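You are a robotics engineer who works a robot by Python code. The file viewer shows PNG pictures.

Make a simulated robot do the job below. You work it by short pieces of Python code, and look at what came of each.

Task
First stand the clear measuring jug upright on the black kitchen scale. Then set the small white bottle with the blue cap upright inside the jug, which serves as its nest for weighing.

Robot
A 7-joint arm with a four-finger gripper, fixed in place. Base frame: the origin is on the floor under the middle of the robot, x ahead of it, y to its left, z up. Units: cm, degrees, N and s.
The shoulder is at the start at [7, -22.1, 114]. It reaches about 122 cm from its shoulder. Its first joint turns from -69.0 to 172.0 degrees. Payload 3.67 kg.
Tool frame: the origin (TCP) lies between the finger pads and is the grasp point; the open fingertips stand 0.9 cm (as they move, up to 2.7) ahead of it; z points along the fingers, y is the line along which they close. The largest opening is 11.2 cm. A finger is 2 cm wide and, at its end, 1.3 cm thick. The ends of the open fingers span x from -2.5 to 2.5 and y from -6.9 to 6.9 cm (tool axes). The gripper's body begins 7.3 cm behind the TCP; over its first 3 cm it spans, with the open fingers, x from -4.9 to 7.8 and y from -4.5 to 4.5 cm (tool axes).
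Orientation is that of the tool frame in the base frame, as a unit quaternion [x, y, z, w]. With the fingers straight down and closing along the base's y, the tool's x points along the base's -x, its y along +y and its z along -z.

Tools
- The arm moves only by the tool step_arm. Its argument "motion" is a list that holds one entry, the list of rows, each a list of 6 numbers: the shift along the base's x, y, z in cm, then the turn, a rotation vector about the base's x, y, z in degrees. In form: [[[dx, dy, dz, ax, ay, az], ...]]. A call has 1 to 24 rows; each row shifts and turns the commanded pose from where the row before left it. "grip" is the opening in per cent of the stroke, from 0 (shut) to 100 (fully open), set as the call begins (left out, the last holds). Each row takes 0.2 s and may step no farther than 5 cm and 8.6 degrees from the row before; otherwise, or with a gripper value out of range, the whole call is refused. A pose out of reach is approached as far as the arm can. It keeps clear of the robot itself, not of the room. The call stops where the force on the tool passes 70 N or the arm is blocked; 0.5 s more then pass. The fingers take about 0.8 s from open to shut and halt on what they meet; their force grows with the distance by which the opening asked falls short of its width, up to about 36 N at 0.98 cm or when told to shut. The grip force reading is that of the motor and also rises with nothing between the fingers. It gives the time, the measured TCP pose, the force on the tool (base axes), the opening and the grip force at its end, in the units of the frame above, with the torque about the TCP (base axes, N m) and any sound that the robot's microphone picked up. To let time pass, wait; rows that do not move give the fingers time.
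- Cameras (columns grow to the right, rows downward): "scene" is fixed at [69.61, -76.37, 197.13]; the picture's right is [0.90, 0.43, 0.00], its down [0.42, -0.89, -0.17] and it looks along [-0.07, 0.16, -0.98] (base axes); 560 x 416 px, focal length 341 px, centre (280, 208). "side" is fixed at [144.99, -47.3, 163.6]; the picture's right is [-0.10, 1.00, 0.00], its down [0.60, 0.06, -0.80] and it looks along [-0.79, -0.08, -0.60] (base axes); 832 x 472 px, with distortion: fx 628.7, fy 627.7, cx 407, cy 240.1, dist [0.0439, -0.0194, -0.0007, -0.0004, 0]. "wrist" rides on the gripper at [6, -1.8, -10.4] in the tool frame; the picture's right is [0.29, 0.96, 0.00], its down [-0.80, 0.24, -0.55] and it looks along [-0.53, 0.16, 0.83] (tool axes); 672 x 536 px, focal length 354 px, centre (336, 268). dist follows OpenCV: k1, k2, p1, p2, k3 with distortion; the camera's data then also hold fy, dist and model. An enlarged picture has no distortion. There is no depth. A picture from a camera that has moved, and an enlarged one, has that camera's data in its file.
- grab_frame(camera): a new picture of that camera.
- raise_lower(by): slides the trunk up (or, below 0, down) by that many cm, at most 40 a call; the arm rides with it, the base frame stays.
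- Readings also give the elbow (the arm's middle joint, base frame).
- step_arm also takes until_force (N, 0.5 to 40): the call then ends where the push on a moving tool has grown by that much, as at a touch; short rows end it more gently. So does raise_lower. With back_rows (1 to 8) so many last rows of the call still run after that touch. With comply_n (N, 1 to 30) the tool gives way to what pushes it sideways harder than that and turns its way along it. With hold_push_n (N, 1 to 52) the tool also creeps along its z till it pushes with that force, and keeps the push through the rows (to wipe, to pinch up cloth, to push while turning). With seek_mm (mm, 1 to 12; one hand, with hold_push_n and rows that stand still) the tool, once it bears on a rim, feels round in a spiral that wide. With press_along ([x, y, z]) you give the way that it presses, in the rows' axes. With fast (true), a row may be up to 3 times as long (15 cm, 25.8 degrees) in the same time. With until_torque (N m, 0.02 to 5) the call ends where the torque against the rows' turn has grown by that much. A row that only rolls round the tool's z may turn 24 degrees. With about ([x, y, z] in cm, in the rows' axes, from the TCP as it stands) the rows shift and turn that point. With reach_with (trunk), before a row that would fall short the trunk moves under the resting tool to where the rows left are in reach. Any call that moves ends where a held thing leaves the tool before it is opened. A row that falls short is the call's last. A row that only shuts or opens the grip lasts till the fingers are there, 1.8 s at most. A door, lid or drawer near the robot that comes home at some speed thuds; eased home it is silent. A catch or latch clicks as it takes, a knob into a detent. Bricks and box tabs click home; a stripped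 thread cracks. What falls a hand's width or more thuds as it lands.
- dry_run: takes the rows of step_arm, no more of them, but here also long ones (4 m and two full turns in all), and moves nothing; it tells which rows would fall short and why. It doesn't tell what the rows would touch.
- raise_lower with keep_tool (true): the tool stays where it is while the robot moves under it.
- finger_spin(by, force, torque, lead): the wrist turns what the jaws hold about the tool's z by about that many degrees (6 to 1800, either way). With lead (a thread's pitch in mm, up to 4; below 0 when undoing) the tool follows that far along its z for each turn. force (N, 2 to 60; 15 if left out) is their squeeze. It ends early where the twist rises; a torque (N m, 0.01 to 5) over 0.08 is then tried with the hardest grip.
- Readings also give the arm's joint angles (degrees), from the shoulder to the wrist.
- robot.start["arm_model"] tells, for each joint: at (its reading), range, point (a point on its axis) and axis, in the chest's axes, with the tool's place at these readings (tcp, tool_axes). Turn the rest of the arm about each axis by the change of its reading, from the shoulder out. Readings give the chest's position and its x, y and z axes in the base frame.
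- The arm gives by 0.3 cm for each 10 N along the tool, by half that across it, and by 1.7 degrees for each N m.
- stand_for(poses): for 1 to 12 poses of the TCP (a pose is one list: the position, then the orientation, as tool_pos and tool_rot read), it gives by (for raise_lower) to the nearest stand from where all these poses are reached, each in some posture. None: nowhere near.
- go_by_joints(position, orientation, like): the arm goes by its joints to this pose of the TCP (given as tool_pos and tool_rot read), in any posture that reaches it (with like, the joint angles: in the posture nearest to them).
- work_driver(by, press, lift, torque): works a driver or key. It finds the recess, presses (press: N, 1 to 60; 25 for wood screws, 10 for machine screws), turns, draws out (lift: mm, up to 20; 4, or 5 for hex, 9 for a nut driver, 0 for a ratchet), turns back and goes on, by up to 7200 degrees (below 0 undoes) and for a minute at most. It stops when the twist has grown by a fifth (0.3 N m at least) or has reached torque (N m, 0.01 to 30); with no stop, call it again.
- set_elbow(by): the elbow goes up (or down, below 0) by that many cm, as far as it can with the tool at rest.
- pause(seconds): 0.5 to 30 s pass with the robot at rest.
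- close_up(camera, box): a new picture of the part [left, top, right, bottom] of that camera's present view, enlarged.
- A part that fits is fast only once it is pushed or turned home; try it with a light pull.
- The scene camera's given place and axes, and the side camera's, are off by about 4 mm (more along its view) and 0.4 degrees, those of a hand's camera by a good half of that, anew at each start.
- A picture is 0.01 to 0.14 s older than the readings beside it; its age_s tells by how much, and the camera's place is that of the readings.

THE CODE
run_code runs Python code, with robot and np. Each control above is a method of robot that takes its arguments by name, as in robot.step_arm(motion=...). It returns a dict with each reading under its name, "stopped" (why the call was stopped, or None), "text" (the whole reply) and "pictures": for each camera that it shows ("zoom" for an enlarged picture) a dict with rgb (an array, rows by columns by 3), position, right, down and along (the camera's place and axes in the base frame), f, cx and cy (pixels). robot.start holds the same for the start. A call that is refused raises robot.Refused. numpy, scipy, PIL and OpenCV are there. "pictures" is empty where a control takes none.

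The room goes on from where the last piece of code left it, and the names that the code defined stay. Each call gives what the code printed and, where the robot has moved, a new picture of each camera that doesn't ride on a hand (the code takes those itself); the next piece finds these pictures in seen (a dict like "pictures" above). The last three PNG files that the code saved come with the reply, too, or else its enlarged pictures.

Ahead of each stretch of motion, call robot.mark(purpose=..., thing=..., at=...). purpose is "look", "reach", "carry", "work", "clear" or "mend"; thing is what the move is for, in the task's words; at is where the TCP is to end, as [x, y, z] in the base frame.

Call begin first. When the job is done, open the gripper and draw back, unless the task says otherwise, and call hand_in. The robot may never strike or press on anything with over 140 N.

Request:
begin()

```text
The code runs in /workdir/runs/start0.
time: 0.0
tool_pos: [72.82, -9.82, 110.39]
tool_rot: [0.0, 1.0, 0.0, 0.0]
wrist_force: [-0.3, -0.8, 0.1]
wrist_torque: [-0.01, -0.01, -0.01]
gripper_width: 11.18
grip_force: 0.0
joint angles: [153.8, -4.9, 9.4, 100.8, 0.3, -52.5, 10.5]
elbow: [33.27, -17.29, 158.82]
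trunk travel left (down, up): [-58.8, 25.2]
chest position: [-0.04, -0.06, 113.93]
chest axes: [[1.0, 0.0, -0.0002], [0.0, 1.0, 0.0002], [0.0002, -0.0002, 1.0]]
at 0 s; pictures: scene, side
```

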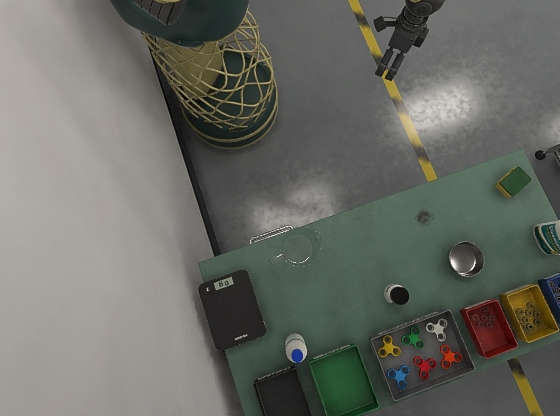

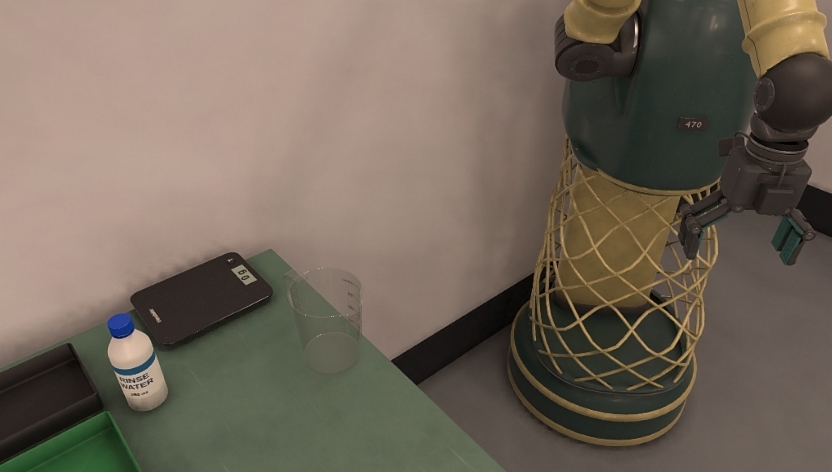

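```python
from PIL import Image
import json
print(robot.start.keys())
print(robot.start['arm_model'])
for k,p in robot.start['pictures'].items():
    print(k,{a:b for a,b in p.items() if a!='rgb'})
def save(p,name,s=1):
    im=Image.fromarray(p['rgb'])
    if s!=1: im=im.resize((int(im.width*s),int(im.height*s)),Image.LANCZOS)
    im.save(name)
z1=robot.close_up(camera='side',box=[260,245,400,385])['pictures']['zoom']
z2=robot.close_up(camera='scene',box=[255,205,345,285])['pictures']['zoom']
z3=robot.close_up(camera='side',box=[80,235,290,425])['pictures']['zoom']
for z in (z1,z2,z3): print({a:b for a,b in z.items() if a!='rgb'}, z['rgb'].shape)
```

```text
dict_keys(['stopped', 'text', 'time', 'tool_pos', 'tool_rot', 'wrist_force', 'wrist_torque', 'gripper_width', 'grip_force', 'joint angles', 'elbow', 'trunk travel left (down, up)', 'chest position', 'chest axes', 'pictures', 'arm_model'])
{'at': [153.79, -4.95, 9.43, 100.85, 0.29, -52.52, 10.46], 'range': [[-66.0, 170.0], [-23.0, 147.0], [-147.0, 147.0], [2.0, 144.0], [-164.0, 164.0], [-115.0, 115.0], [-172.0, 172.0]], 'point': [[6.98, -13.59, 0.01], [6.98, -22.12, 0.01], [13.84, -20.78, 13.96], [33.06, -17.03, 44.86], [47.24, -14.4, 38.41], [72.71, -9.7, 18.56], [72.71, -9.71, 13.06]], 'axis': [[0.0, -1.0, 0.0002], [0.8973, -0.0001, -0.4415], [0.4398, 0.0864, 0.8939], [-0.1845, 0.9828, -0.0043], [0.7804, 0.1439, -0.6084], [0.1815, -0.9834, 0.0003], [0.0001, -0.0003, -1.0]], 'slides': [False, False, False, False, False, False, False], 'tcp': [72.71, -9.71, -3.59], 'tool_axes': [[-1.0, 0.0, -0.0001], [0.0, 1.0, -0.0003], [0.0001, -0.0003, -1.0]]}
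scene {'position': array([ 69.61, -76.37, 197.13]), 'right': array([0.9041, 0.4273, 0.    ]), 'down': array([ 0.4208, -0.8904, -0.1736]), 'along': array([-0.0742,  0.1569, -0.9848]), 'f': 341.3, 'cx': 280.0, 'cy': 208.0, 'age_s': 0.076}
wrist {'position': array([ 66.69, -11.61, 120.59]), 'right': array([-2.868e-01,  9.580e-01,  8.000e-04]), 'down': array([0.7974, 0.2383, 0.5545]), 'along': array([ 0.531 ,  0.1598, -0.8322]), 'f': 353.6, 'cx': 336.0, 'cy': 268.0, 'age_s': 0.029}
side {'position': array([144.99, -47.3 , 163.6 ]), 'right': array([-0.098 ,  0.9952,  0.    ]), 'down': array([ 0.5998,  0.0591, -0.798 ]), 'along': array([-0.7941, -0.0782, -0.6027]), 'f': 628.7, 'cx': 407.0, 'cy': 240.1, 'fy': 627.7, 'dist': array([ 0.0439, -0.0194, -0.0007, -0.0004,  0.    ]), 'model': 'radial', 'age_s': 0.073}
{'position': array([144.99, -47.3 , 163.6 ]), 'right': array([-0.098 ,  0.9952,  0.    ]), 'down': array([ 0.5998,  0.0591, -0.798 ]), 'along': array([-0.7941, -0.0782, -0.6027]), 'f': 2128.0, 'cx': 675.8, 'cy': -16.8, 'age_s': 0.073} (474, 832, 3)
{'position': array([ 69.61, -76.37, 197.13]), 'right': array([0.9041, 0.4273, 0.    ]), 'down': array([ 0.4208, -0.8904, -0.1736]), 'along': array([-0.0742,  0.1569, -0.9848]), 'f': 1774.9, 'cx': 176.0, 'cy': 15.6, 'age_s': 0.076} (416, 560, 3)
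{'position': array([144.99, -47.3 , 163.6 ]), 'right': array([-0.098 ,  0.9952,  0.    ]), 'down': array([ 0.5998,  0.0591, -0.798 ]), 'along': array([-0.7941, -0.0782, -0.6027]), 'f': 1571.7, 'cx': 965.7, 'cy': 12.6, 'age_s': 0.073} (474, 832, 3)
at 0 s; pictures: 002_zoom.png, 003_zoom.png, 004_zoom.png
```

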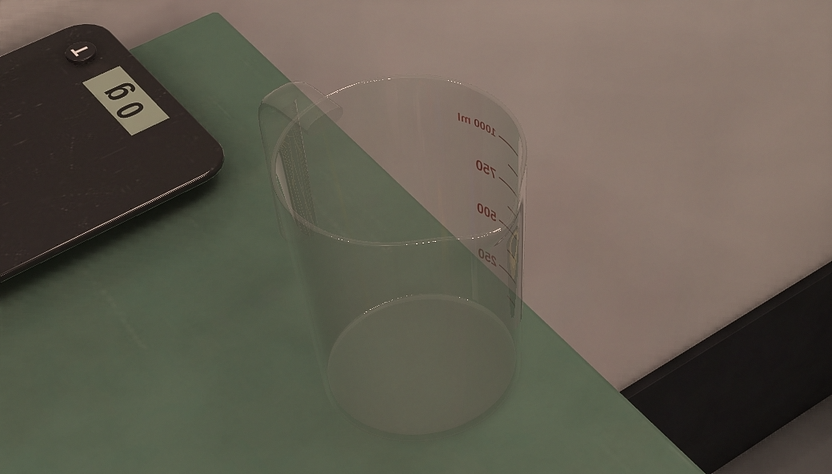

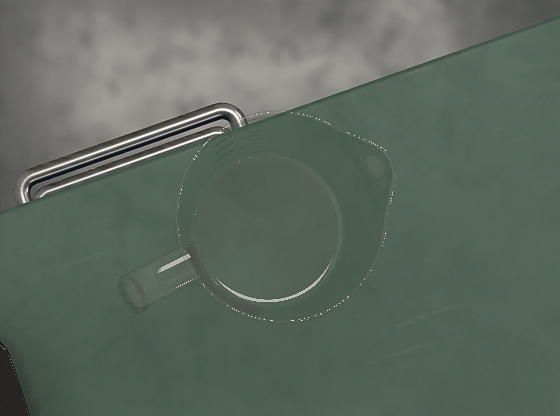

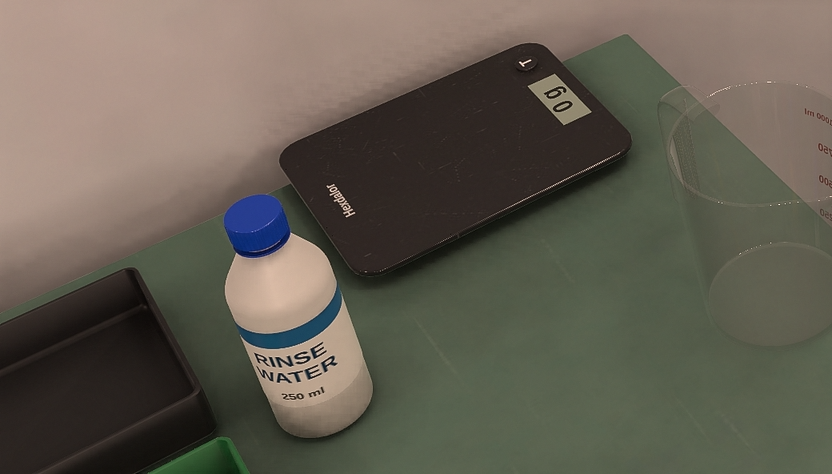

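```python
z4=robot.close_up(camera='scene',box=[185,250,325,375])['pictures']['zoom']
z5=robot.close_up(camera='scene',box=[260,315,340,380])['pictures']['zoom']
z6=robot.close_up(camera='scene',box=[340,180,560,400])['pictures']['zoom']
def ray(p,u,v):
    d=p['along']+p['right']*(u-p['cx'])/p['f']+p['down']*(v-p['cy'])/p.get('fy',p['f'])
    return np.array(p['position'],float),d/np.linalg.norm(d)
def onz(p,u,v,z):
    o,d=ray(p,u,v); return o+d*(z-o[2])/d[2]
def tri(*obs):
    A=np.zeros((3,3));b=np.zeros(3);R=[]
    for p,u,v in obs:
        o,d=ray(p,u,v);M=np.eye(3)-np.outer(d,d);A+=M;b+=M@o;R.append((o,M))
    x=np.linalg.solve(A,b)
    return x.round(2),[round(float(np.linalg.norm(M@(x-o))),2) for o,M in R]
def proj(p,X):
    X=np.asarray(X,float)-p['position']
    z=X@p['along']
    return np.stack([p['cx']+p['f']*(X@p['right'])/z,p['cy']+p.get('fy',p['f'])*(X@p['down'])/z],-1)
```

```text
at 0 s; pictures: 005_zoom.png, 006_zoom.png, 007_zoom.png
```

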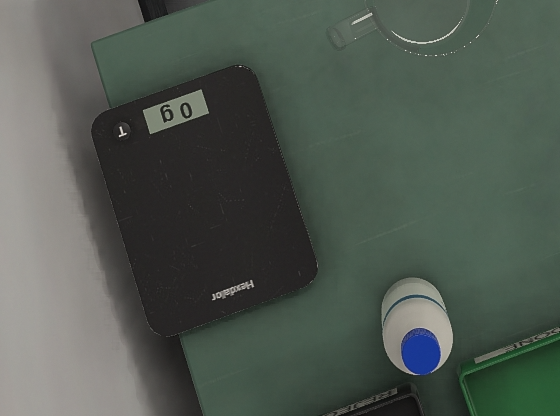

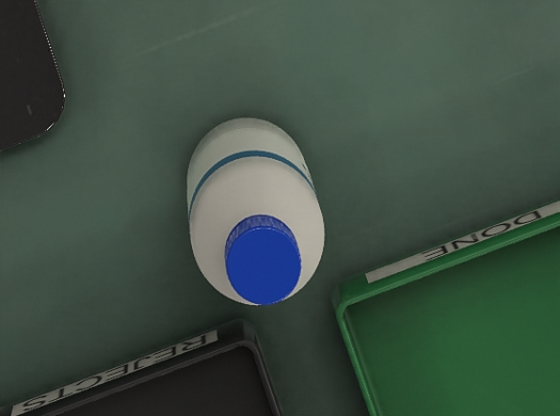

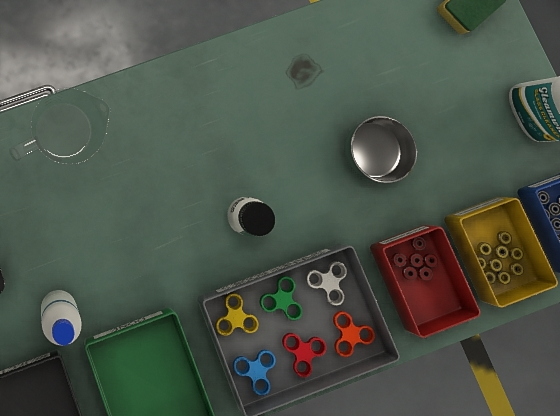

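```python
print('table corner',tri((z3,626,34),(z4,91,43)))
print('T button',tri((z3,526,63),(z4,122,131)))
print('display corners',tri((z3,528,85),(z4,151,134)),tri((z3,556,74),(z4,143,110)),tri((z3,591,113),(z4,202,90)),tri((z3,562,125),(z4,209,113)))
print('logo',tri((z3,341,200),(z4,232,290)))
print('cap top',tri((z3,253,213),(z5,263,265)))
print('jug bottom',tri((z1,421,365),(z2,268,229)))
print('jug rim',tri((z1,400,160),(z2,282,216)))
```

```text
table corner (array([ 44.3 , -86.12,  82.73]), [0.29, 0.29])
T button (array([ 51.34, -92.08,  84.81]), [0.3, 0.3])
display corners (array([ 53.98, -91.1 ,  84.78]), [0.35, 0.35]) (array([ 52.22, -89.43,  84.59]), [0.35, 0.35]) (array([ 56.53, -85.31,  84.55]), [0.34, 0.34]) (array([ 58.15, -87.03,  84.61]), [0.28, 0.28])
logo (array([  67.38, -100.69,   84.3 ]), [0.34, 0.34])
cap top (array([ 83.7 , -95.26,  99.39]), [0.37, 0.37])
jug bottom (array([ 72.13, -67.85,  82.91]), [0.37, 0.37])
jug rim (array([ 72.21, -67.83,  96.9 ]), [0.39, 0.39])
at 0 s; pictures: none, as the robot has not moved
```

```python
import cv2
from scipy.optimize import least_squares
def circ(c,r,n=200):
    t=np.linspace(0,2*np.pi,n)
    return np.stack([c[0]+r*np.cos(t),c[1]+r*np.sin(t),np.full(n,c[2])],-1)
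def fitz(p,pts,z):
    P=np.array([onz(p,u,v,z)[:2] for u,v in pts])
    f=lambda x:np.linalg.norm(P-x[:2],axis=1)-x[2]
    r=least_squares(f,[*P.mean(0),3]);return r.x.round(2),np.abs(r.fun).max().round(2)
rim1=[(273,170),(283,130),(330,94),(380,80),(420,78),(460,85),(500,107),(525,150),(295,216),(330,236),(380,245),(420,243)]
rim2=[(178,215),(182,183),(200,148),(222,128),(270,111),(300,114),(200,281),(240,312),(280,321),(320,316),(350,299)]
bot1=[(328,370),(340,333),(370,309),(420,296),(470,302),(505,326),(517,365),(495,408),(460,429),(415,436),(370,427),(340,402)]
bot2=[(193,230),(215,175),(265,156),(315,172),(343,225),(330,272),(300,297),(270,303),(235,294),(205,270)]
for z in (96.3,96.9,97.5): print(z,fitz(z1,rim1,z),fitz(z2,rim2,z))
for z in (82.4,82.9): print(z,fitz(z1,bot1,z),fitz(z2,bot2,z))
print('handle end',onz(z2,118,279,96),onz(z2,135,313,96),'root',onz(z2,185,247,96),onz(z2,200,281,96),'spout',onz(z2,392,160,96.9))
zb=robot.close_up(camera='side',box=[90,305,190,420])['pictures']['zoom']
zh=robot.close_up(camera='side',box=[270,255,370,340])['pictures']['zoom']
zs=robot.close_up(camera='scene',box=[190,262,275,355])['pictures']['zoom']
```

```text
96.3 (array([ 71.22, -67.78,   5.94]), np.float64(0.12)) (array([ 72.35, -68.1 ,   5.95]), np.float64(0.1))
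96.9 (array([ 71.88, -67.6 ,   5.89]), np.float64(0.12)) (array([ 72.33, -68.15,   5.91]), np.float64(0.1))
97.5 (array([ 72.53, -67.42,   5.83]), np.float64(0.12)) (array([ 72.32, -68.2 ,   5.88]), np.float64(0.1))
82.4 (array([ 71.39, -67.56,   4.85]), np.float64(0.13)) (array([ 72.25, -68.13,   4.78]), np.float64(0.1))
82.9 (array([ 71.84, -67.43,   4.82]), np.float64(0.13)) (array([ 72.24, -68.17,   4.76]), np.float64(0.1))
handle end [ 65.47736516 -75.28931749  96.        ] [ 67.15868387 -76.58593561  96.        ] root [ 68.12889773 -72.05528963  96.        ] [ 69.70476821 -73.41473803  96.        ] spout [ 76.63979676 -62.6777621   96.9       ]
at 0 s; pictures: 008_zoom.png, 009_zoom.png, 010_zoom.png
```

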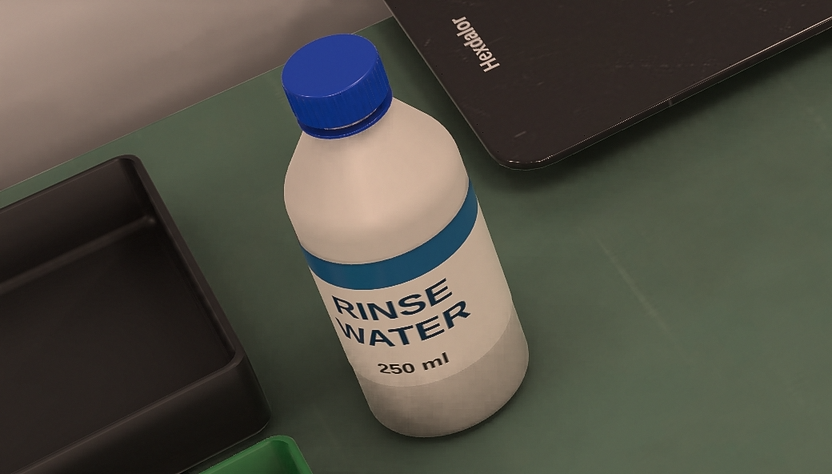

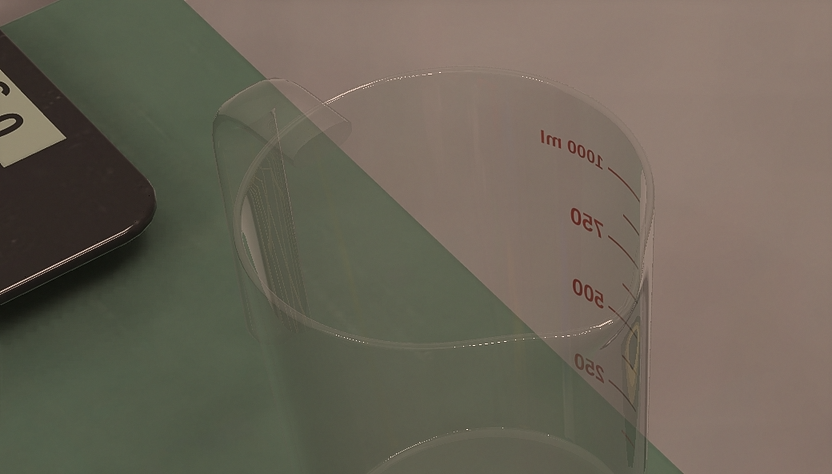

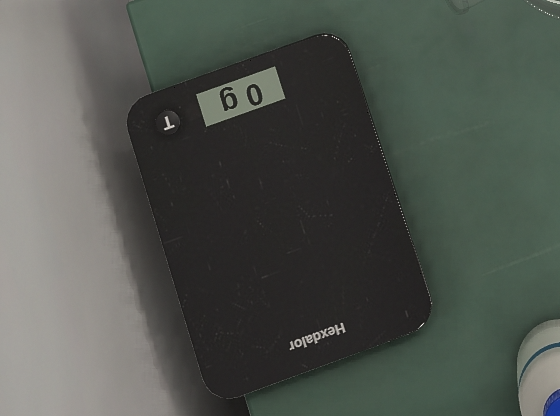

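```python
for n,(u,v) in dict(A=(121,100),B=(344,27),C=(438,324),D=(209,404)).items(): print(n,onz(zs,u,v,84.5).round(2))
cs=np.array([onz(zs,u,v,84.5) for u,v in [(121,100),(344,27),(438,324),(209,404)]]);print(cs.mean(0),np.linalg.norm(cs-np.roll(cs,1,0),axis=1))
print('table edge',onz(zs,127,3,82.6),onz(zs,249,412,82.6))
sc=robot.start['pictures']['scene']
print('table front',onz(sc,199,262,82.6),onz(sc,524,151,82.6))
print('wall foot',onz(sc,219,254,0),onz(sc,170,100,0),onz(sc,213,256,10),onz(sc,150,52,10))
cap=[(283,76),(290,58),(310,42),(340,34),(365,39),(378,57),(372,76),(350,91),(320,98),(295,92)]
cap2=[(226,262),(235,238),(260,226),(285,235),(301,265),(290,292),(265,304),(240,294)]
for z in (98.8,99.4,100): print(z,fitz(zb,cap,z),fitz(z5,cap2,z))
bb=[(372,410),(390,427),(420,436),(460,430),(495,412),(520,385),(529,355)]
for z in (82.5,83,83.5):print(z,fitz(zb,bb,z))
im=zb['rgb'].copy()
c=fitz(zb,cap,99.4)[0]
for z,r in [(99.4,1.6),(97.8,1.6),(97.2,1.5),(94,3.0),(93,3),(83,3)]:
    cv2.polylines(im,[proj(zb,circ([c[0],c[1],z],r)).astype(np.int32)],True,(0,255,0),1)
Image.fromarray(im).save('a.png')
save(robot.start['pictures']['wrist'],'w.png')
```

```text
A [ 47.6  -92.46  84.5 ]
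B [ 59.83 -80.95  84.5 ]
C [ 74.91 -96.57  84.5 ]
D [  62.78 -108.18   84.5 ]
[ 61.28053445 -94.5388201   84.5       ] [21.85714541 16.80197421 21.71297776 16.7945055 ]
table edge [ 44.35982667 -86.32083032  82.6       ] [  65.47058296 -107.98494918   82.6       ]
table front [ 44.47098241 -86.03098073  82.6       ] [129.74751654  -3.14626072  82.6       ]
wall foot [ 34.59628405 -84.0889569    0.        ] [-3.61231470e+01 -1.25716752e+01 -2.84217094e-14] [ 33.91611044 -86.05033708  10.        ] [-56.64617937   6.53028338  10.        ]
98.8 (array([ 83.09, -95.27,   1.62]), np.float64(0.09)) (array([ 83.96, -95.7 ,   1.57]), np.float64(0.05))
99.4 (array([ 83.66, -94.83,   1.6 ]), np.float64(0.09)) (array([ 83.87, -95.58,   1.56]), np.float64(0.05))
100 (array([ 84.24, -94.39,   1.59]), np.float64(0.09)) (array([ 83.78, -95.46,   1.55]), np.float64(0.05))
82.5 (array([ 83.44, -94.93,   2.96]), np.float64(0.03))
83 (array([ 83.82, -94.64,   2.95]), np.float64(0.03))
83.5 (array([ 84.2 , -94.35,   2.93]), np.float64(0.03))
at 0 s; pictures: a.png, w.png
```

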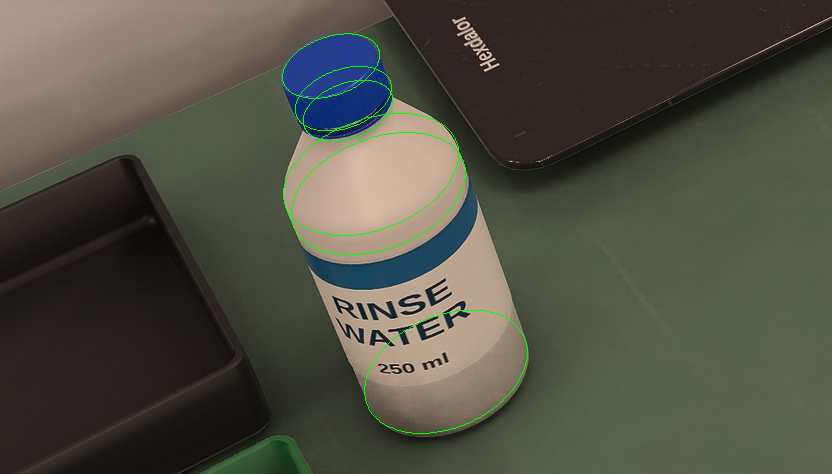

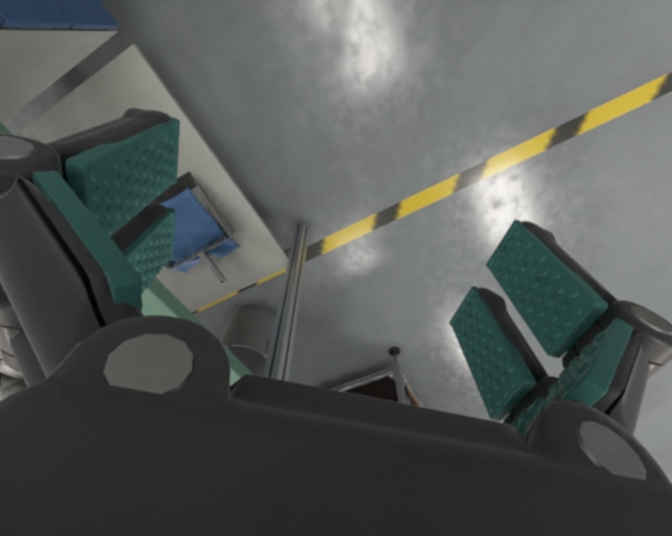

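```python
zg=robot.close_up(camera='side',box=[650,50,832,280])['pictures']['zoom']
zw1=robot.close_up(camera='side',box=[380,260,540,390])['pictures']['zoom']
zw2=robot.close_up(camera='scene',box=[130,100,260,265])['pictures']['zoom']
```

```text
at 0 s; pictures: 011_zoom.png, 012_zoom.png, 013_zoom.png
```

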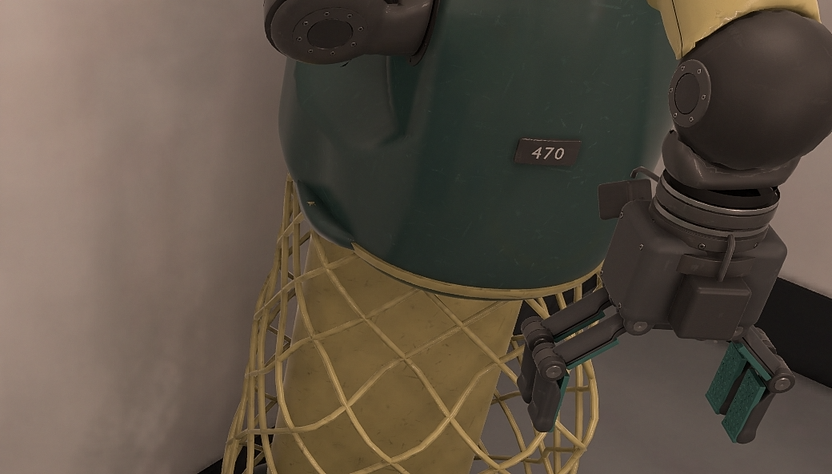

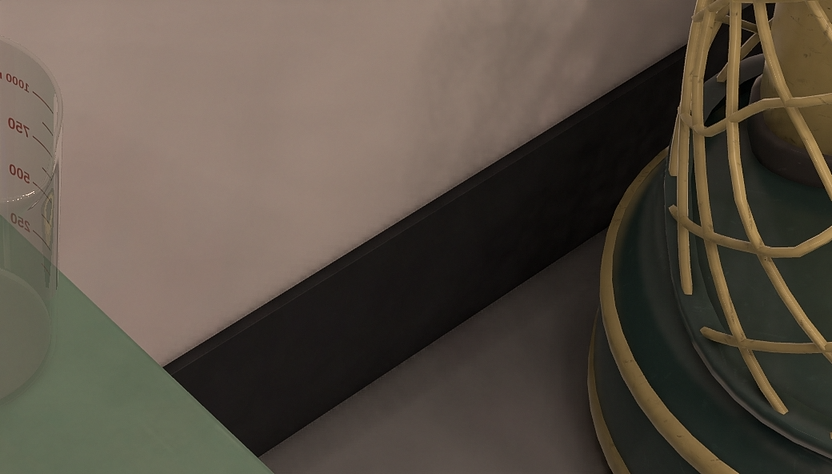

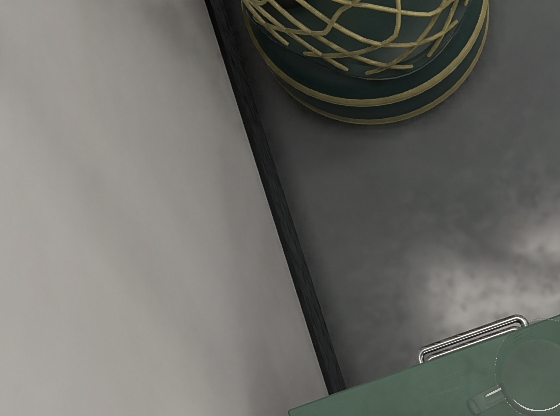

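```python
from scipy.spatial.transform import Rotation as Rot, Slerp
for z in (8,10,12,15):
    print(z,[onz(zw1,*q,z)[:2].round(1) for q in [(163,367),(686,44)]],[onz(zw2,*q,z)[:2].round(1) for q in [(329,394),(205,0)]])
print([onz(zw1,*q,0)[:2].round(1) for q in [(260,456),(604,231)]],[onz(zw2,*q,0)[:2].round(1) for q in [(346,389),(268,140)]])
AM=robot.start['arm_model']
def Rdown(yaw): return Rot.from_euler('z',yaw,degrees=True)*Rot.from_quat([0,1,0,0])
p0=np.array(robot.start['tool_pos'])
J=np.array([72.25,-67.95])
for az,yaw in [(135,45),(-30,-120)]:
    g=np.r_[J+5.7*np.array([np.cos(np.radians(az)),np.sin(np.radians(az))]),106]
    r=robot.dry_run(motion=[[[*(g-p0),0,0,yaw],[0,0,-10,0,0,0]]])
    print(r['text'])
```

```text
8 [array([  5.7, -66.4]), array([-44.5, -16.9])] [array([ 34.3, -85.9]), array([-34.4, -16.4])]
10 [array([  7.5, -66.2]), array([-42. , -17.3])] [array([ 34.7, -85.8]), array([-33.3, -17. ])]
12 [array([  9.3, -66. ]), array([-39.6, -17.6])] [array([ 35.1, -85.7]), array([-32.2, -17.6])]
15 [array([ 12. , -65.6]), array([-35.9, -18.2])] [array([ 35.6, -85.6]), array([-30.5, -18.6])]
[array([  8.3, -57.4]), array([-23.8, -25.4])] [array([ 35.8, -83.7]), array([ -7.9, -39. ])]
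every row is in reach
every row is in reach
at 0 s; pictures: scene, side
```

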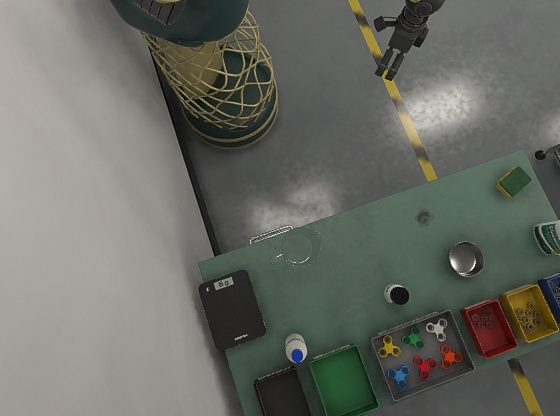

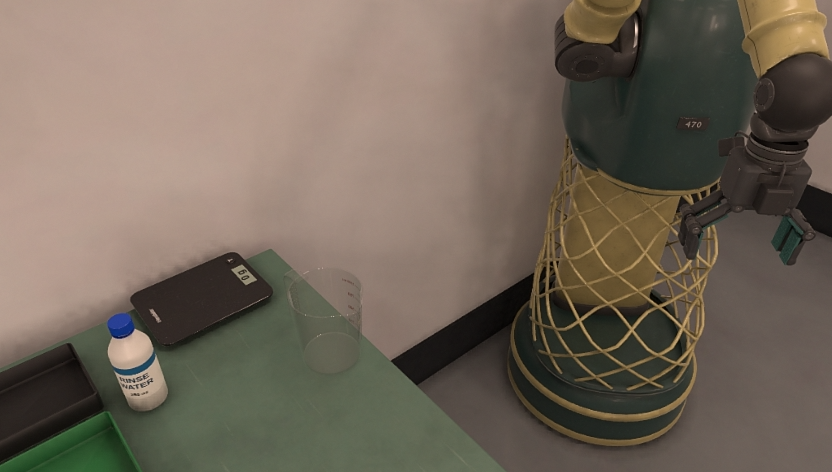

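```python
def uv(az): return np.array([np.cos(np.radians(az)),np.sin(np.radians(az)),0.])
def tilt(R,az,deg):
    # lean the fingers' direction toward azimuth az
    ax=np.cross([0,0,-1.],uv(az))
    return Rot.from_rotvec(ax*np.radians(deg))*R
Rj=tilt(Rdown(40),130+180,4)
print(Rj.as_matrix().T.round(3))
B=np.array([83.8,-95.25])
for th in (20,25,30,35):
    Rb=tilt(Rdown(-44),-44,th)
    zt=Rb.as_matrix()[:,2]
    g=np.r_[B,98.6]-1.3*zt
    r=robot.stand_for(poses=[[*g,*Rb.as_quat()],[*(g+[0,0,20]),*Rb.as_quat()]])
    print(th,r['text'])
r=robot.dry_run(motion=[[[-4,-54,-5,0,0,40]]]);print({k:v for k,v in r.items() if k!='pictures'})
```

```text
[[-0.766 -0.643 -0.   ]
 [-0.641  0.764 -0.07 ]
 [ 0.045 -0.053 -0.998]]
20 by: None
25 by: None
30 by: None
35 by: 10.0
{'stopped': None, 'text': 'every row is in reach', 'every row is in reach': ''}
at 0 s; pictures: scene, side
```

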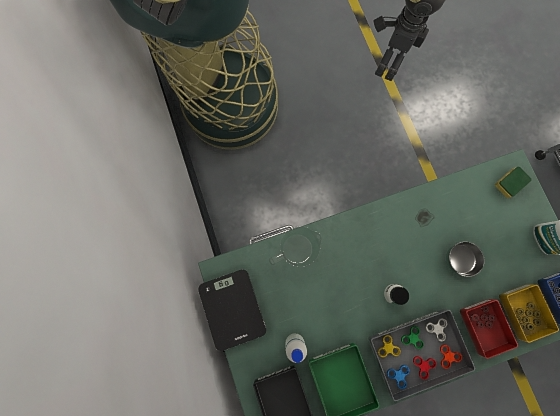

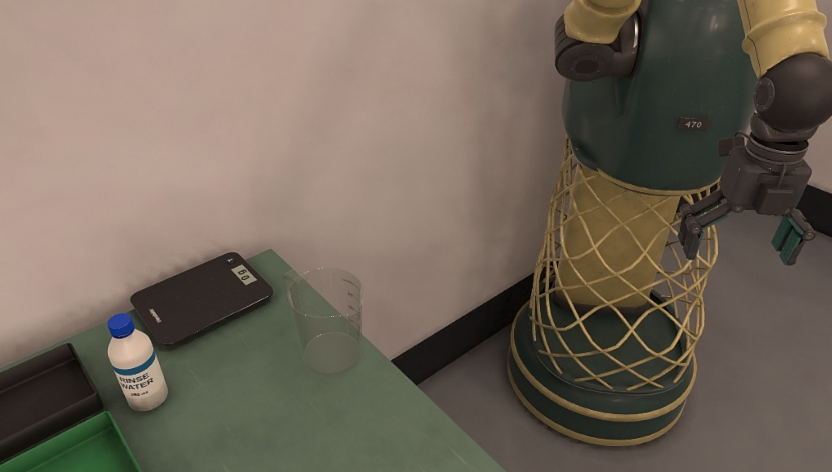

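```python
pts=np.array(AM['point']);print(np.linalg.norm(pts[3]-pts[1]),np.linalg.norm(pts[5]-pts[3]))
S=np.array([62.2,-95.2])
for th in (25,30,35,40,45,50):
    Rb=tilt(Rdown(-44),-44,th)
    zt=Rb.as_matrix()[:,2]
    g=np.r_[B,98.6]-1.3*zt
    s=np.r_[S,101]-1.3*zt
    q=Rb.as_quat()
    out=[robot.stand_for(poses=[[*p,*q]])['text'] for p in (g,g+[0,0,6],(g+s)/2+[0,0,17],s+[0,0,18],s)]
    print(th,np.linalg.norm(g-22.15*zt-[7,-22.1,114]).round(1),out)
for az in (40,55,70):
    Rp=tilt(Rdown(az-90),az+180,4)
    print(az,robot.stand_for(poses=[[*(np.r_[S,98]+5.45*uv(az)),*Rp.as_quat()],[*(np.r_[S,106]+5.45*uv(az)),*Rp.as_quat()]])['text'])
```

```text
52.13057644031956 48.14084959782076
25 96.3 ['by: None', 'by: None', 'by: 20.0', 'by: 20.0', 'by: 0.0']
30 94.5 ['by: 0.0', 'by: 0.0', 'by: 20.0', 'by: 20.0', 'by: 0.0']
35 92.7 ['by: 0.0', 'by: 0.0', 'by: 10.0', 'by: 10.0', 'by: 0.0']
40 91.0 ['by: 0.0', 'by: 0.0', 'by: 10.0', 'by: 0.0', 'by: 0.0']
45 89.5 ['by: 0.0', 'by: 0.0', 'by: 10.0', 'by: 0.0', 'by: 0.0']
50 88.1 ['by: 0.0', 'by: 0.0', 'by: 10.0', 'by: 0.0', 'by: 0.0']
40 by: 0.0
55 by: 0.0
70 by: 0.0
at 0 s; pictures: scene, side
```

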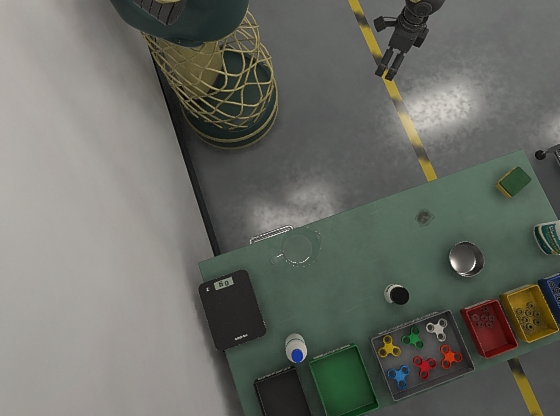

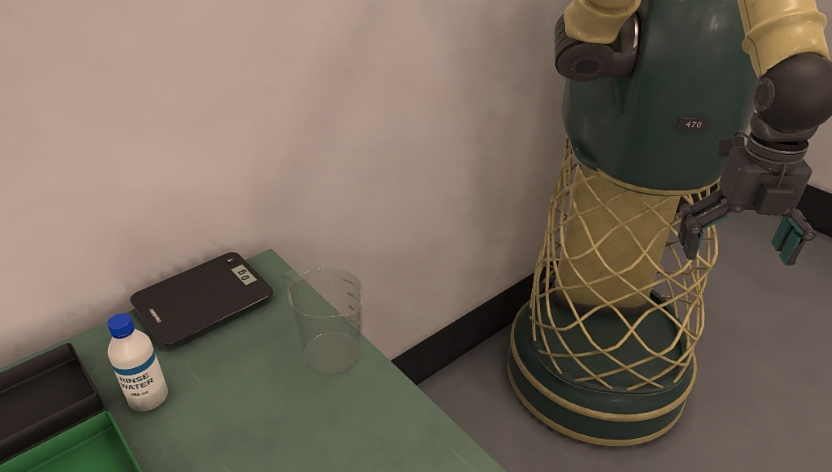

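```python
from scipy.interpolate import BSpline
state={'p':np.array(robot.start['tool_pos'],float),'R':Rot.from_quat(robot.start['tool_rot'])}
def plan(ctrl,R1,n,rspan=(0,1),ease=True):
    # smooth B-spline from the present pose through control points
    P=np.array([state['p'],*ctrl],float);k=min(2,len(P)-1)
    kn=np.r_[[0]*k,np.linspace(0,1,len(P)-k+1),[1]*k]
    D=BSpline(kn,P,k)(np.linspace(0,1,1000))
    L=np.r_[0,np.cumsum(np.linalg.norm(np.diff(D,axis=0),axis=1))];L/=max(L[-1],1e-9)
    t=np.linspace(0,1,n+1);s=(1-np.cos(np.pi*t))/2 if ease else t
    Q=np.stack([np.interp(s,L,D[:,i]) for i in range(3)],-1)
    sr=np.clip((s-rspan[0])/(rspan[1]-rspan[0]),0,1)
    rv=(R1*state['R'].inv()).as_rotvec(degrees=True)
    rows=np.c_[np.diff(Q,axis=0),np.diff(sr)[:,None]*rv]
    return rows.tolist(),Q
def upd(r):
    state['p']=np.array(r['tool_pos'],float);state['R']=Rot.from_quat(r['tool_rot']);print(r['text']);return r
def run(rows,**k): return upd(robot.step_arm(motion=[rows],**k))
gj=np.r_[J,96.3]+5.45*uv(130)
pre=gj-8*Rj.as_matrix()[:,2]
rows,Q=plan([pre+[0,3,6],pre],Rj,20,rspan=(0,0.92))
print(np.linalg.norm(np.array(rows)[:,:3],axis=1).max(),robot.dry_run(motion=[rows])['text'])
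robot.mark(purpose='reach',thing='clear measuring jug',at=gj.tolist())
r=run(rows,grip=40)
w1=robot.grab_frame(camera='wrist')['pictures']['wrist'];save(w1,'w.png',1.5)
print(pre,(Rj*state['R'].inv()).as_rotvec(degrees=True))
```

```text
4.284757521798547 every row is in reach
time: 5.0
tool_pos: [68.34, -63.19, 104.3]
tool_rot: [-0.342, 0.939, -0.031, 0.013]
wrist_force: [0.0, 0.1, 0.4]
wrist_torque: [-0.02, 0.02, 0.03]
gripper_width: 4.44
grip_force: 0.1
joint angles: [156.6, 35.2, -13.7, 94.5, -33.6, -52.2, -48.8]
elbow: [27.13, -52.79, 151.03]
joints allow a turn about the tool's z of: [290.0, -140.0]
trunk travel left (down, up): [-58.8, 25.2]
chest position: [-0.05, -0.11, 113.95]
chest axes: [[1.0, 0.0, -0.0001], [0.0, 1.0, 0.0006], [0.0001, -0.0006, 1.0]]
[ 68.38809875 -63.34756531 104.2805124 ] [-0.23412312  0.04362815 -0.0314165 ]
at 5 s; pictures: scene, side, w.png
```

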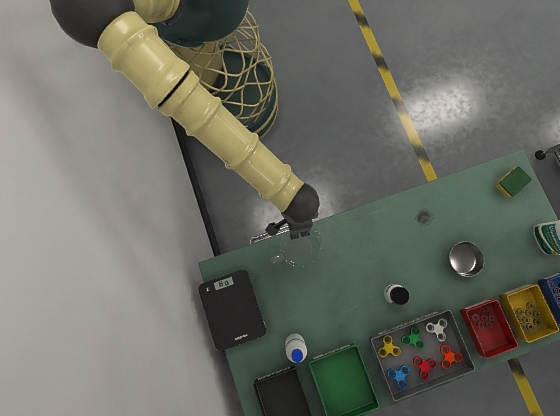

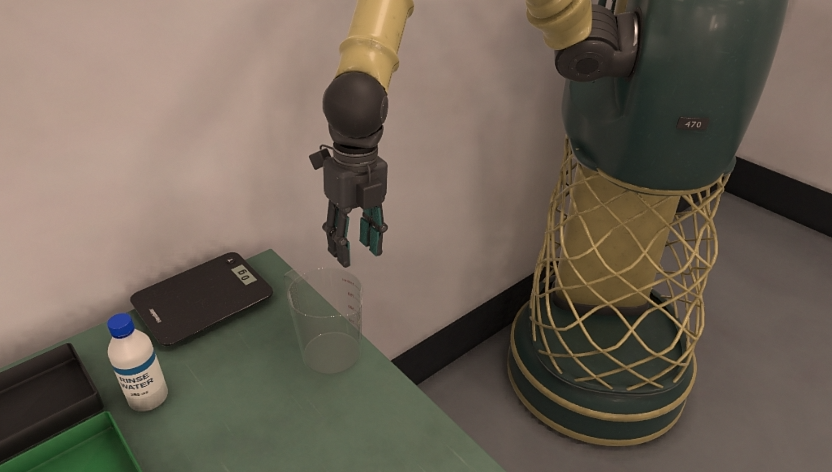

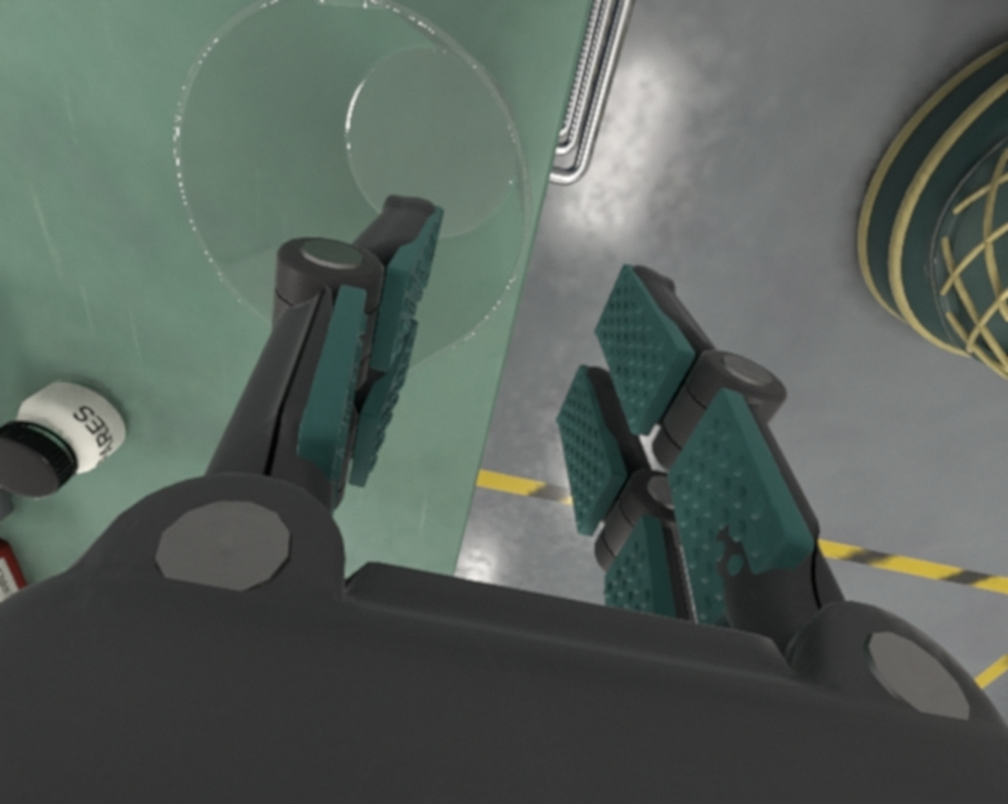

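```python
rimw=np.array([(177,135),(188,78),(215,40),(255,6),(395,8),(440,35),(480,72),(515,135),(527,200),(512,285),(182,185),(192,225),(220,272),(250,307)])/1.5
botw=np.array([(348,130),(358,90),(385,58),(425,47),(355,170),(372,200),(470,232),(500,208),(515,175)])/1.5
for z in (96.3,96.9,97.5): print(z,fitz(w1,rimw,z))
for z in (82.4,82.9): print(z,fitz(w1,botw,z))
def tool2base(x): return state['p']+state['R'].apply(x)
zt=robot.close_up(camera='side',box=[300,190,410,290])['pictures']['zoom']
def over(p,pts,name,s=1,lines=()):
    im=cv2.resize(p['rgb'],None,fx=s,fy=s,interpolation=cv2.INTER_CUBIC)
    for q in pts: cv2.circle(im,tuple((proj(p,q)*s).round().astype(int)),2,(255,0,0),-1)
    for l in lines: cv2.polylines(im,[(proj(p,l)*s).round().astype(np.int32)],False,(255,255,0),1)
    Image.fromarray(im).save(name)
tips=[tool2base([x,y,2.5]) for x in (-2.5,-.5,.5,2.5) for y in (-2.22,2.22)]
over(w1,tips,'w.png',1.5);over(zt,tips,'a.png')
```

```text
96.3 (array([ 72.  , -67.96,   5.96]), np.float64(0.06))
96.9 (array([ 71.75, -67.97,   5.76]), np.float64(0.06))
97.5 (array([ 71.5 , -67.97,   5.57]), np.float64(0.06))
82.4 (array([ 71.72, -67.91,   4.82]), np.float64(0.08))
82.9 (array([ 71.6 , -67.91,   4.75]), np.float64(0.08))
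at 5 s; pictures: w.png, a.png
```

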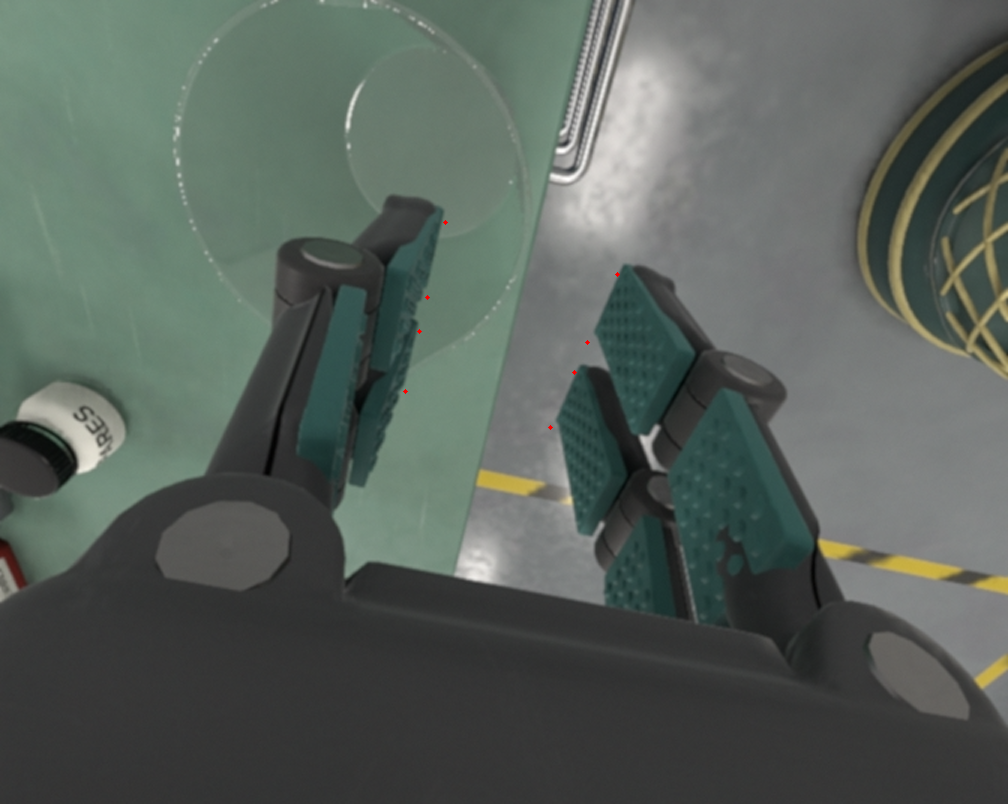

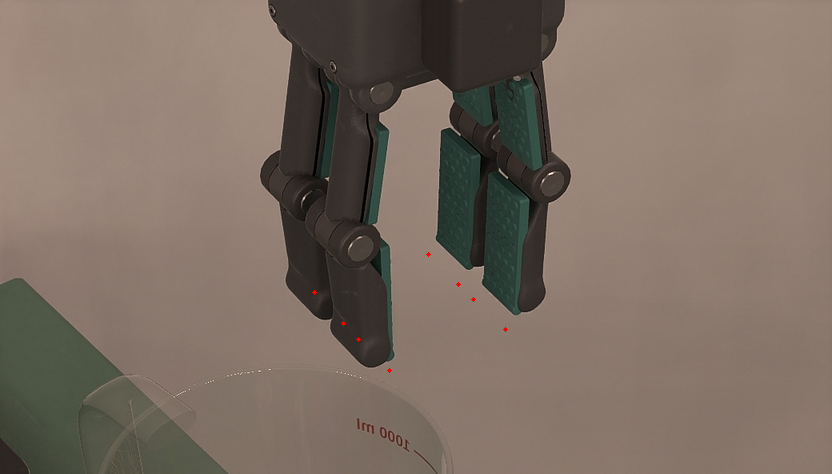

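```python
def corr(p,c):
    M=np.array([p['right'],p['down'],p['along']]).T
    M2=M@Rot.from_rotvec(c[3:],degrees=True).as_matrix()
    q=dict(p);q['position']=p['position']+M@c[:3];q['right'],q['down'],q['along']=M2.T
    return q
P1,R1=state['p'].copy(),state['R']
tipobs=[('wrist',w1,P1,R1,x,s,np.array(u)/1.5) for x,s,u in [(2.5,1,(627,264)),(.5,1,(595,330)),(-.5,1,(582,366)),(-2.5,1,(556,420)),(2.5,-1,(443,209)),(-.5,-1,(417,320))]]
tipobs+=[('side',zt,P1,R1,x,s,np.array(u)) for x,s,u in [(2.5,1,(436,238)),(.5,1,(467,268)),(-.5,1,(482,284)),(-2.5,1,(515,314)),(-2.5,-1,(394,357))]]
pairs=[((z3,626,34),(z4,91,43)),((z3,526,63),(z4,122,131)),((z3,528,85),(z4,151,134)),((z3,556,74),(z4,143,110)),((z3,591,113),(z4,202,90)),((z3,562,125),(z4,209,113)),((z3,341,200),(z4,232,290))]
def rayres(p,u,X):
    o,d=ray(p,*u);e=X-o;return e-d*(e@d)
def cres(p,pts,c,z,r): return [np.linalg.norm(onz(p,u,v,z)[:2]-c)-r for u,v in pts]
extra=[]
def unpack(x): return dict(scene=x[0:6],side=x[6:12],wrist=x[12:18])
def res(x):
    C=unpack(x);o=[]
    for k,s in (('scene',1),('side',1),('wrist',.55)): o+=list(C[k]/(np.array([.3,.3,.5,.3,.3,.3])*s))
    hw,tz,jx,jy,zr,rr,zb_,rb,bx,by,bz,br=x[18:30]
    o+=[(hw-2.25)/.1,(tz-2.55)/.1]
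    for k,p,P,R,xx,s,u in tipobs: o+=list(rayres(corr(p,C[k]),u,P+R.apply([xx,s*hw,tz]))/.08)
    for k,p,q in (('side',z1,rim1),('scene',z2,rim2),('wrist',w1,rimw)): o+=list(np.array(cres(corr(p,C[k]),q,[jx,jy],zr,rr))/.1)
    for k,p,q in (('side',z1,bot1),('scene',z2,bot2),('wrist',w1,botw)): o+=list(np.array(cres(corr(p,C[k]),q,[jx,jy],zb_,rb))/.2)
    for k,p,q in [('side',zb,cap),('scene',z5,cap2)]+extra: o+=list(np.array(cres(corr(p,C[k]),q,[bx,by],bz,br))/.1)
    for a,b in pairs:
        o1,d1=ray(corr(a[0],C['side']),*a[1:]);o2,d2=ray(corr(b[0],C['scene']),*b[1:]);n=np.cross(d1,d2);o.append((o1-o2)@n/np.linalg.norm(n)/.12)
    return np.array(o)
x0=np.r_[np.zeros(18),2.25,2.55,72,-68,96.7,5.9,82.6,4.8,83.8,-95.3,99.3,1.6]
sol=least_squares(res,x0);C=unpack(sol.x);print(sol.cost,len(sol.fun));print({k:v.round(2) for k,v in C.items()});print(sol.x[18:].round(2))
for a,b in pairs: print(tri((corr(a[0],C['side']),*a[1:]),(corr(b[0],C['scene']),*b[1:])))
zsc=corr(zs,C['scene']);cs=np.array([onz(zsc,u,v,84.1) for u,v in [(121,100),(344,27),(438,324),(209,404)]]);print(cs,cs.mean(0))
```

```text
17.424403567551924 146
{'scene': array([-0.04, -0.18,  0.29,  0.08,  0.  , -0.23]), 'side': array([-0.17,  0.11, -0.17, -0.24, -0.02,  0.01]), 'wrist': array([-0.05,  0.19,  0.21, -0.04, -0.12, -0.05])}
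[  2.32   2.55  72.16 -67.78  96.42   5.91  82.29   4.8   83.87 -95.23
  98.85   1.59]
(array([ 44.21, -86.2 ,  81.9 ]), [0.02, 0.02])
(array([ 51.33, -92.16,  84.03]), [0.02, 0.02])
(array([ 53.98, -91.17,  84.02]), [0.02, 0.02])
(array([ 52.2 , -89.5 ,  83.81]), [0.03, 0.03])
(array([ 56.52, -85.35,  83.79]), [0.0, 0.0])
(array([ 58.16, -87.07,  83.86]), [0.06, 0.06])
(array([  67.5 , -100.74,   83.62]), [0.0, 0.0])
[[  47.52314185  -92.2017897    84.1       ]
 [  59.72443318  -80.62722721   84.1       ]
 [  74.88302508  -96.20501466   84.1       ]
 [  62.78669261 -107.87358675   84.1       ]] [ 61.22932318 -94.22690458  84.1       ]
at 5 s; pictures: none, as the robot has not moved
```

```python
q0=np.array(AM['at']);AX=np.array(AM['axis']);PT=np.array(AM['point']);CH=np.array([-0.04,-0.06,113.93])
def fk(q):
    R=np.eye(3);t=np.zeros(3);ps=[];ax=[]
    for i in range(7):
        p=R@PT[i]+t;a=R@AX[i];ps.append(p+CH);ax.append(a)
        Ri=Rot.from_rotvec(a/np.linalg.norm(a)*np.radians(q[i]-q0[i])).as_matrix()
        R=Ri@R;t=Ri@(t-p)+p
    return R@np.array(AM['tcp'])+t+CH,R@np.array(AM['tool_axes']).T,np.array(ps),np.array(ax)
def simrows(q,rows):
    q=np.array(q,float);p,R,_,_=fk(q);out=[]
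    for row in rows:
        p=p+row[:3];R=Rot.from_rotvec(row[3:],degrees=True).as_matrix()@R
        for it in range(10):
            pp,RR,ps,ax=fk(q)
            e=np.r_[(p-pp)/100,Rot.from_matrix(R@RR.T).as_rotvec()]
            Jm=np.r_[np.cross(ax,(pp-ps)/100).T,ax.T]
            q+=np.degrees(Jm.T@np.linalg.solve(Jm@Jm.T+1e-5*np.eye(6),e))*.6
        out.append((q.copy(),fk(q)[2][3]))
    return out
wall=lambda p:(p[0]+p[1]+50)/2**.5
o=simrows(q0,rows);print(o[-1],r['joint angles'],r['elbow'])
J=np.array([72.12,-67.8]);gj=np.r_[J,95.6]+5.45*uv(130)
S=np.array([62.3,-95.0])
keep=dict(state);qq=r['joint angles']
ra,_=plan([gj],Rj,6);state['p']=gj
for azp in (70,55,45):
    Rp=tilt(Rdown(azp-90),azp+180,4);pp=np.r_[S,97.45]+5.45*uv(azp)
    rb,_=plan([gj+[0,0,8],pp+[0,0,7],pp+[0,0,1.5]],Rp,18)
    o=simrows(qq,ra+rb);print(azp,o[-1],[round(wall(e),1) for _,e in o])
state.update(keep)
ze=robot.close_up(camera='scene',box=[30,0,200,120])['pictures']['zoom']
over(ze,[r['elbow']],'a.png',1,[circ(r['elbow'],5),circ(r['elbow'],7)])
```

```text
(array([156.499869  ,  35.41195358, -13.43176659,  94.39042768,
       -34.22453176, -52.42886041, -48.19880242]), array([ 26.89358901, -52.99995841, 150.94822586])) [156.6, 35.2, -13.7, 94.5, -33.6, -52.2, -48.8] [27.13, -52.79, 151.03]
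70 (array([142.04463096,  43.19604427, -26.0986842 ,  65.48899858,
       -18.74667313, -59.97679501, -18.88715464]), array([ 32.1599875 , -58.94507442, 140.95668009])) [np.float64(17.1), np.float64(17.4), np.float64(17.8), np.float64(18.3), np.float64(18.6), np.float64(18.8), np.float64(18.8), np.float64(18.9), np.float64(18.9), np.float64(18.8), np.float64(18.6), np.float64(18.2), np.float64(17.8), np.float64(17.4), np.float64(17.1), np.float64(16.8), np.float64(16.6), np.float64(16.4), np.float64(16.2), np.float64(16.1), np.float64(16.1), np.float64(16.2), np.float64(16.4), np.float64(16.4)]
55 (array([137.77564313,  41.79535868, -26.96430047,  61.21341837,
       -13.47895638, -62.46605294,  -6.83311835]), array([ 34.65662746, -58.07149394, 139.65385922])) [np.float64(17.1), np.float64(17.4), np.float64(17.8), np.float64(18.3), np.float64(18.6), np.float64(18.8), np.float64(18.8), np.float64(19.0), np.float64(19.1), np.float64(19.1), np.float64(19.1), np.float64(18.9), np.float64(18.8), np.float64(18.7), np.float64(18.6), np.float64(18.6), np.float64(18.5), np.float64(18.5), np.float64(18.4), np.float64(18.4), np.float64(18.4), np.float64(18.6), np.float64(18.7), np.float64(18.8)]
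45 (array([134.94929714,  41.20076138, -27.63314201,  57.98333055,
       -10.05222998, -64.5009171 ,   1.21026511]), array([ 36.12109746, -57.70750988, 138.51373978])) [np.float64(17.1), np.float64(17.4), np.float64(17.8), np.float64(18.3), np.float64(18.6), np.float64(18.8), np.float64(18.8), np.float64(19.0), np.float64(19.2), np.float64(19.3), np.float64(19.4), np.float64(19.4), np.float64(19.4), np.float64(19.5), np.float64(19.5), np.float64(19.6), np.float64(19.7), np.float64(19.7), np.float64(19.7), np.float64(19.7), np.float64(19.7), np.float64(19.9), np.float64(20.0), np.float64(20.1)]
at 5 s; pictures: a.png
```

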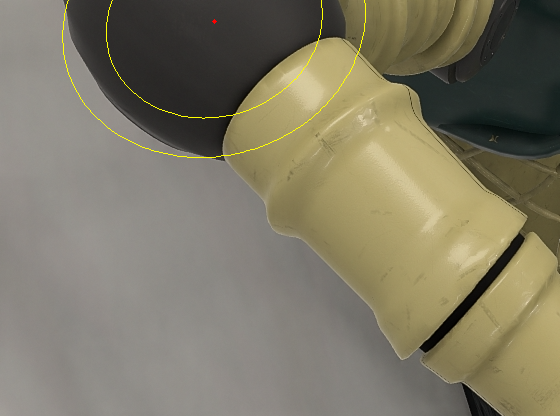

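```python
state['p']=pre.copy();state['R']=Rj
robot.mark(purpose='reach',thing='clear measuring jug',at=gj.tolist())
ra,_=plan([gj],Rj,7)
r=run(ra)
print(gj)
r=run([[0]*6],grip=0)
w2=robot.grab_frame(camera='wrist')['pictures']['wrist'];save(w2,'w.png',1.2)
zj=robot.close_up(camera='side',box=[260,245,400,385])['pictures']['zoom']
over(corr(zj,C['side']),[],'a.png',1,[circ([*J,96.42],5.91),circ([*J,82.29],4.8)])
```

```text
time: 6.8
tool_pos: [68.49, -63.48, 95.6]
tool_rot: [-0.344, 0.938, -0.031, 0.014]
wrist_force: [0.8, -0.2, 0.0]
wrist_torque: [0.0, -0.03, 0.0]
gripper_width: 4.44
grip_force: 0.1
joint angles: [149.9, 37.2, -13.1, 95.5, -35.6, -44.9, -47.2]
elbow: [30.52, -54.2, 147.48]
joints allow a turn about the tool's z of: [290.0, -140.0]
trunk travel left (down, up): [-58.8, 25.2]
chest position: [0.04, -0.05, 113.88]
chest axes: [[1.0, 0.0, -0.0003], [0.0, 1.0, 0.0007], [0.0003, -0.0007, 1.0]]
[ 68.61680753 -63.62505779  95.6       ]
time: 7.8
tool_pos: [68.49, -63.53, 95.6]
tool_rot: [-0.343, 0.938, -0.034, 0.013]
wrist_force: [-1.1, -0.1, 0.0]
mean force: [-0.03, 0.02, -0.07]
wrist_torque: [-0.02, 0.01, 0.0]
gripper_width: 0.0
grip_force: 28.4
joint angles: [150.0, 36.9, -13.3, 95.8, -35.8, -44.4, -47.0]
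elbow: [30.82, -53.94, 147.89]
joints allow a turn about the tool's z of: [290.0, -140.0]
trunk travel left (down, up): [-58.8, 25.2]
chest position: [0.04, -0.07, 113.89]
chest axes: [[1.0, 0.0, -0.0003], [0.0, 1.0, 0.0009], [0.0003, -0.0009, 1.0]]
at 8 s; pictures: scene, side, w.png, a.png
```

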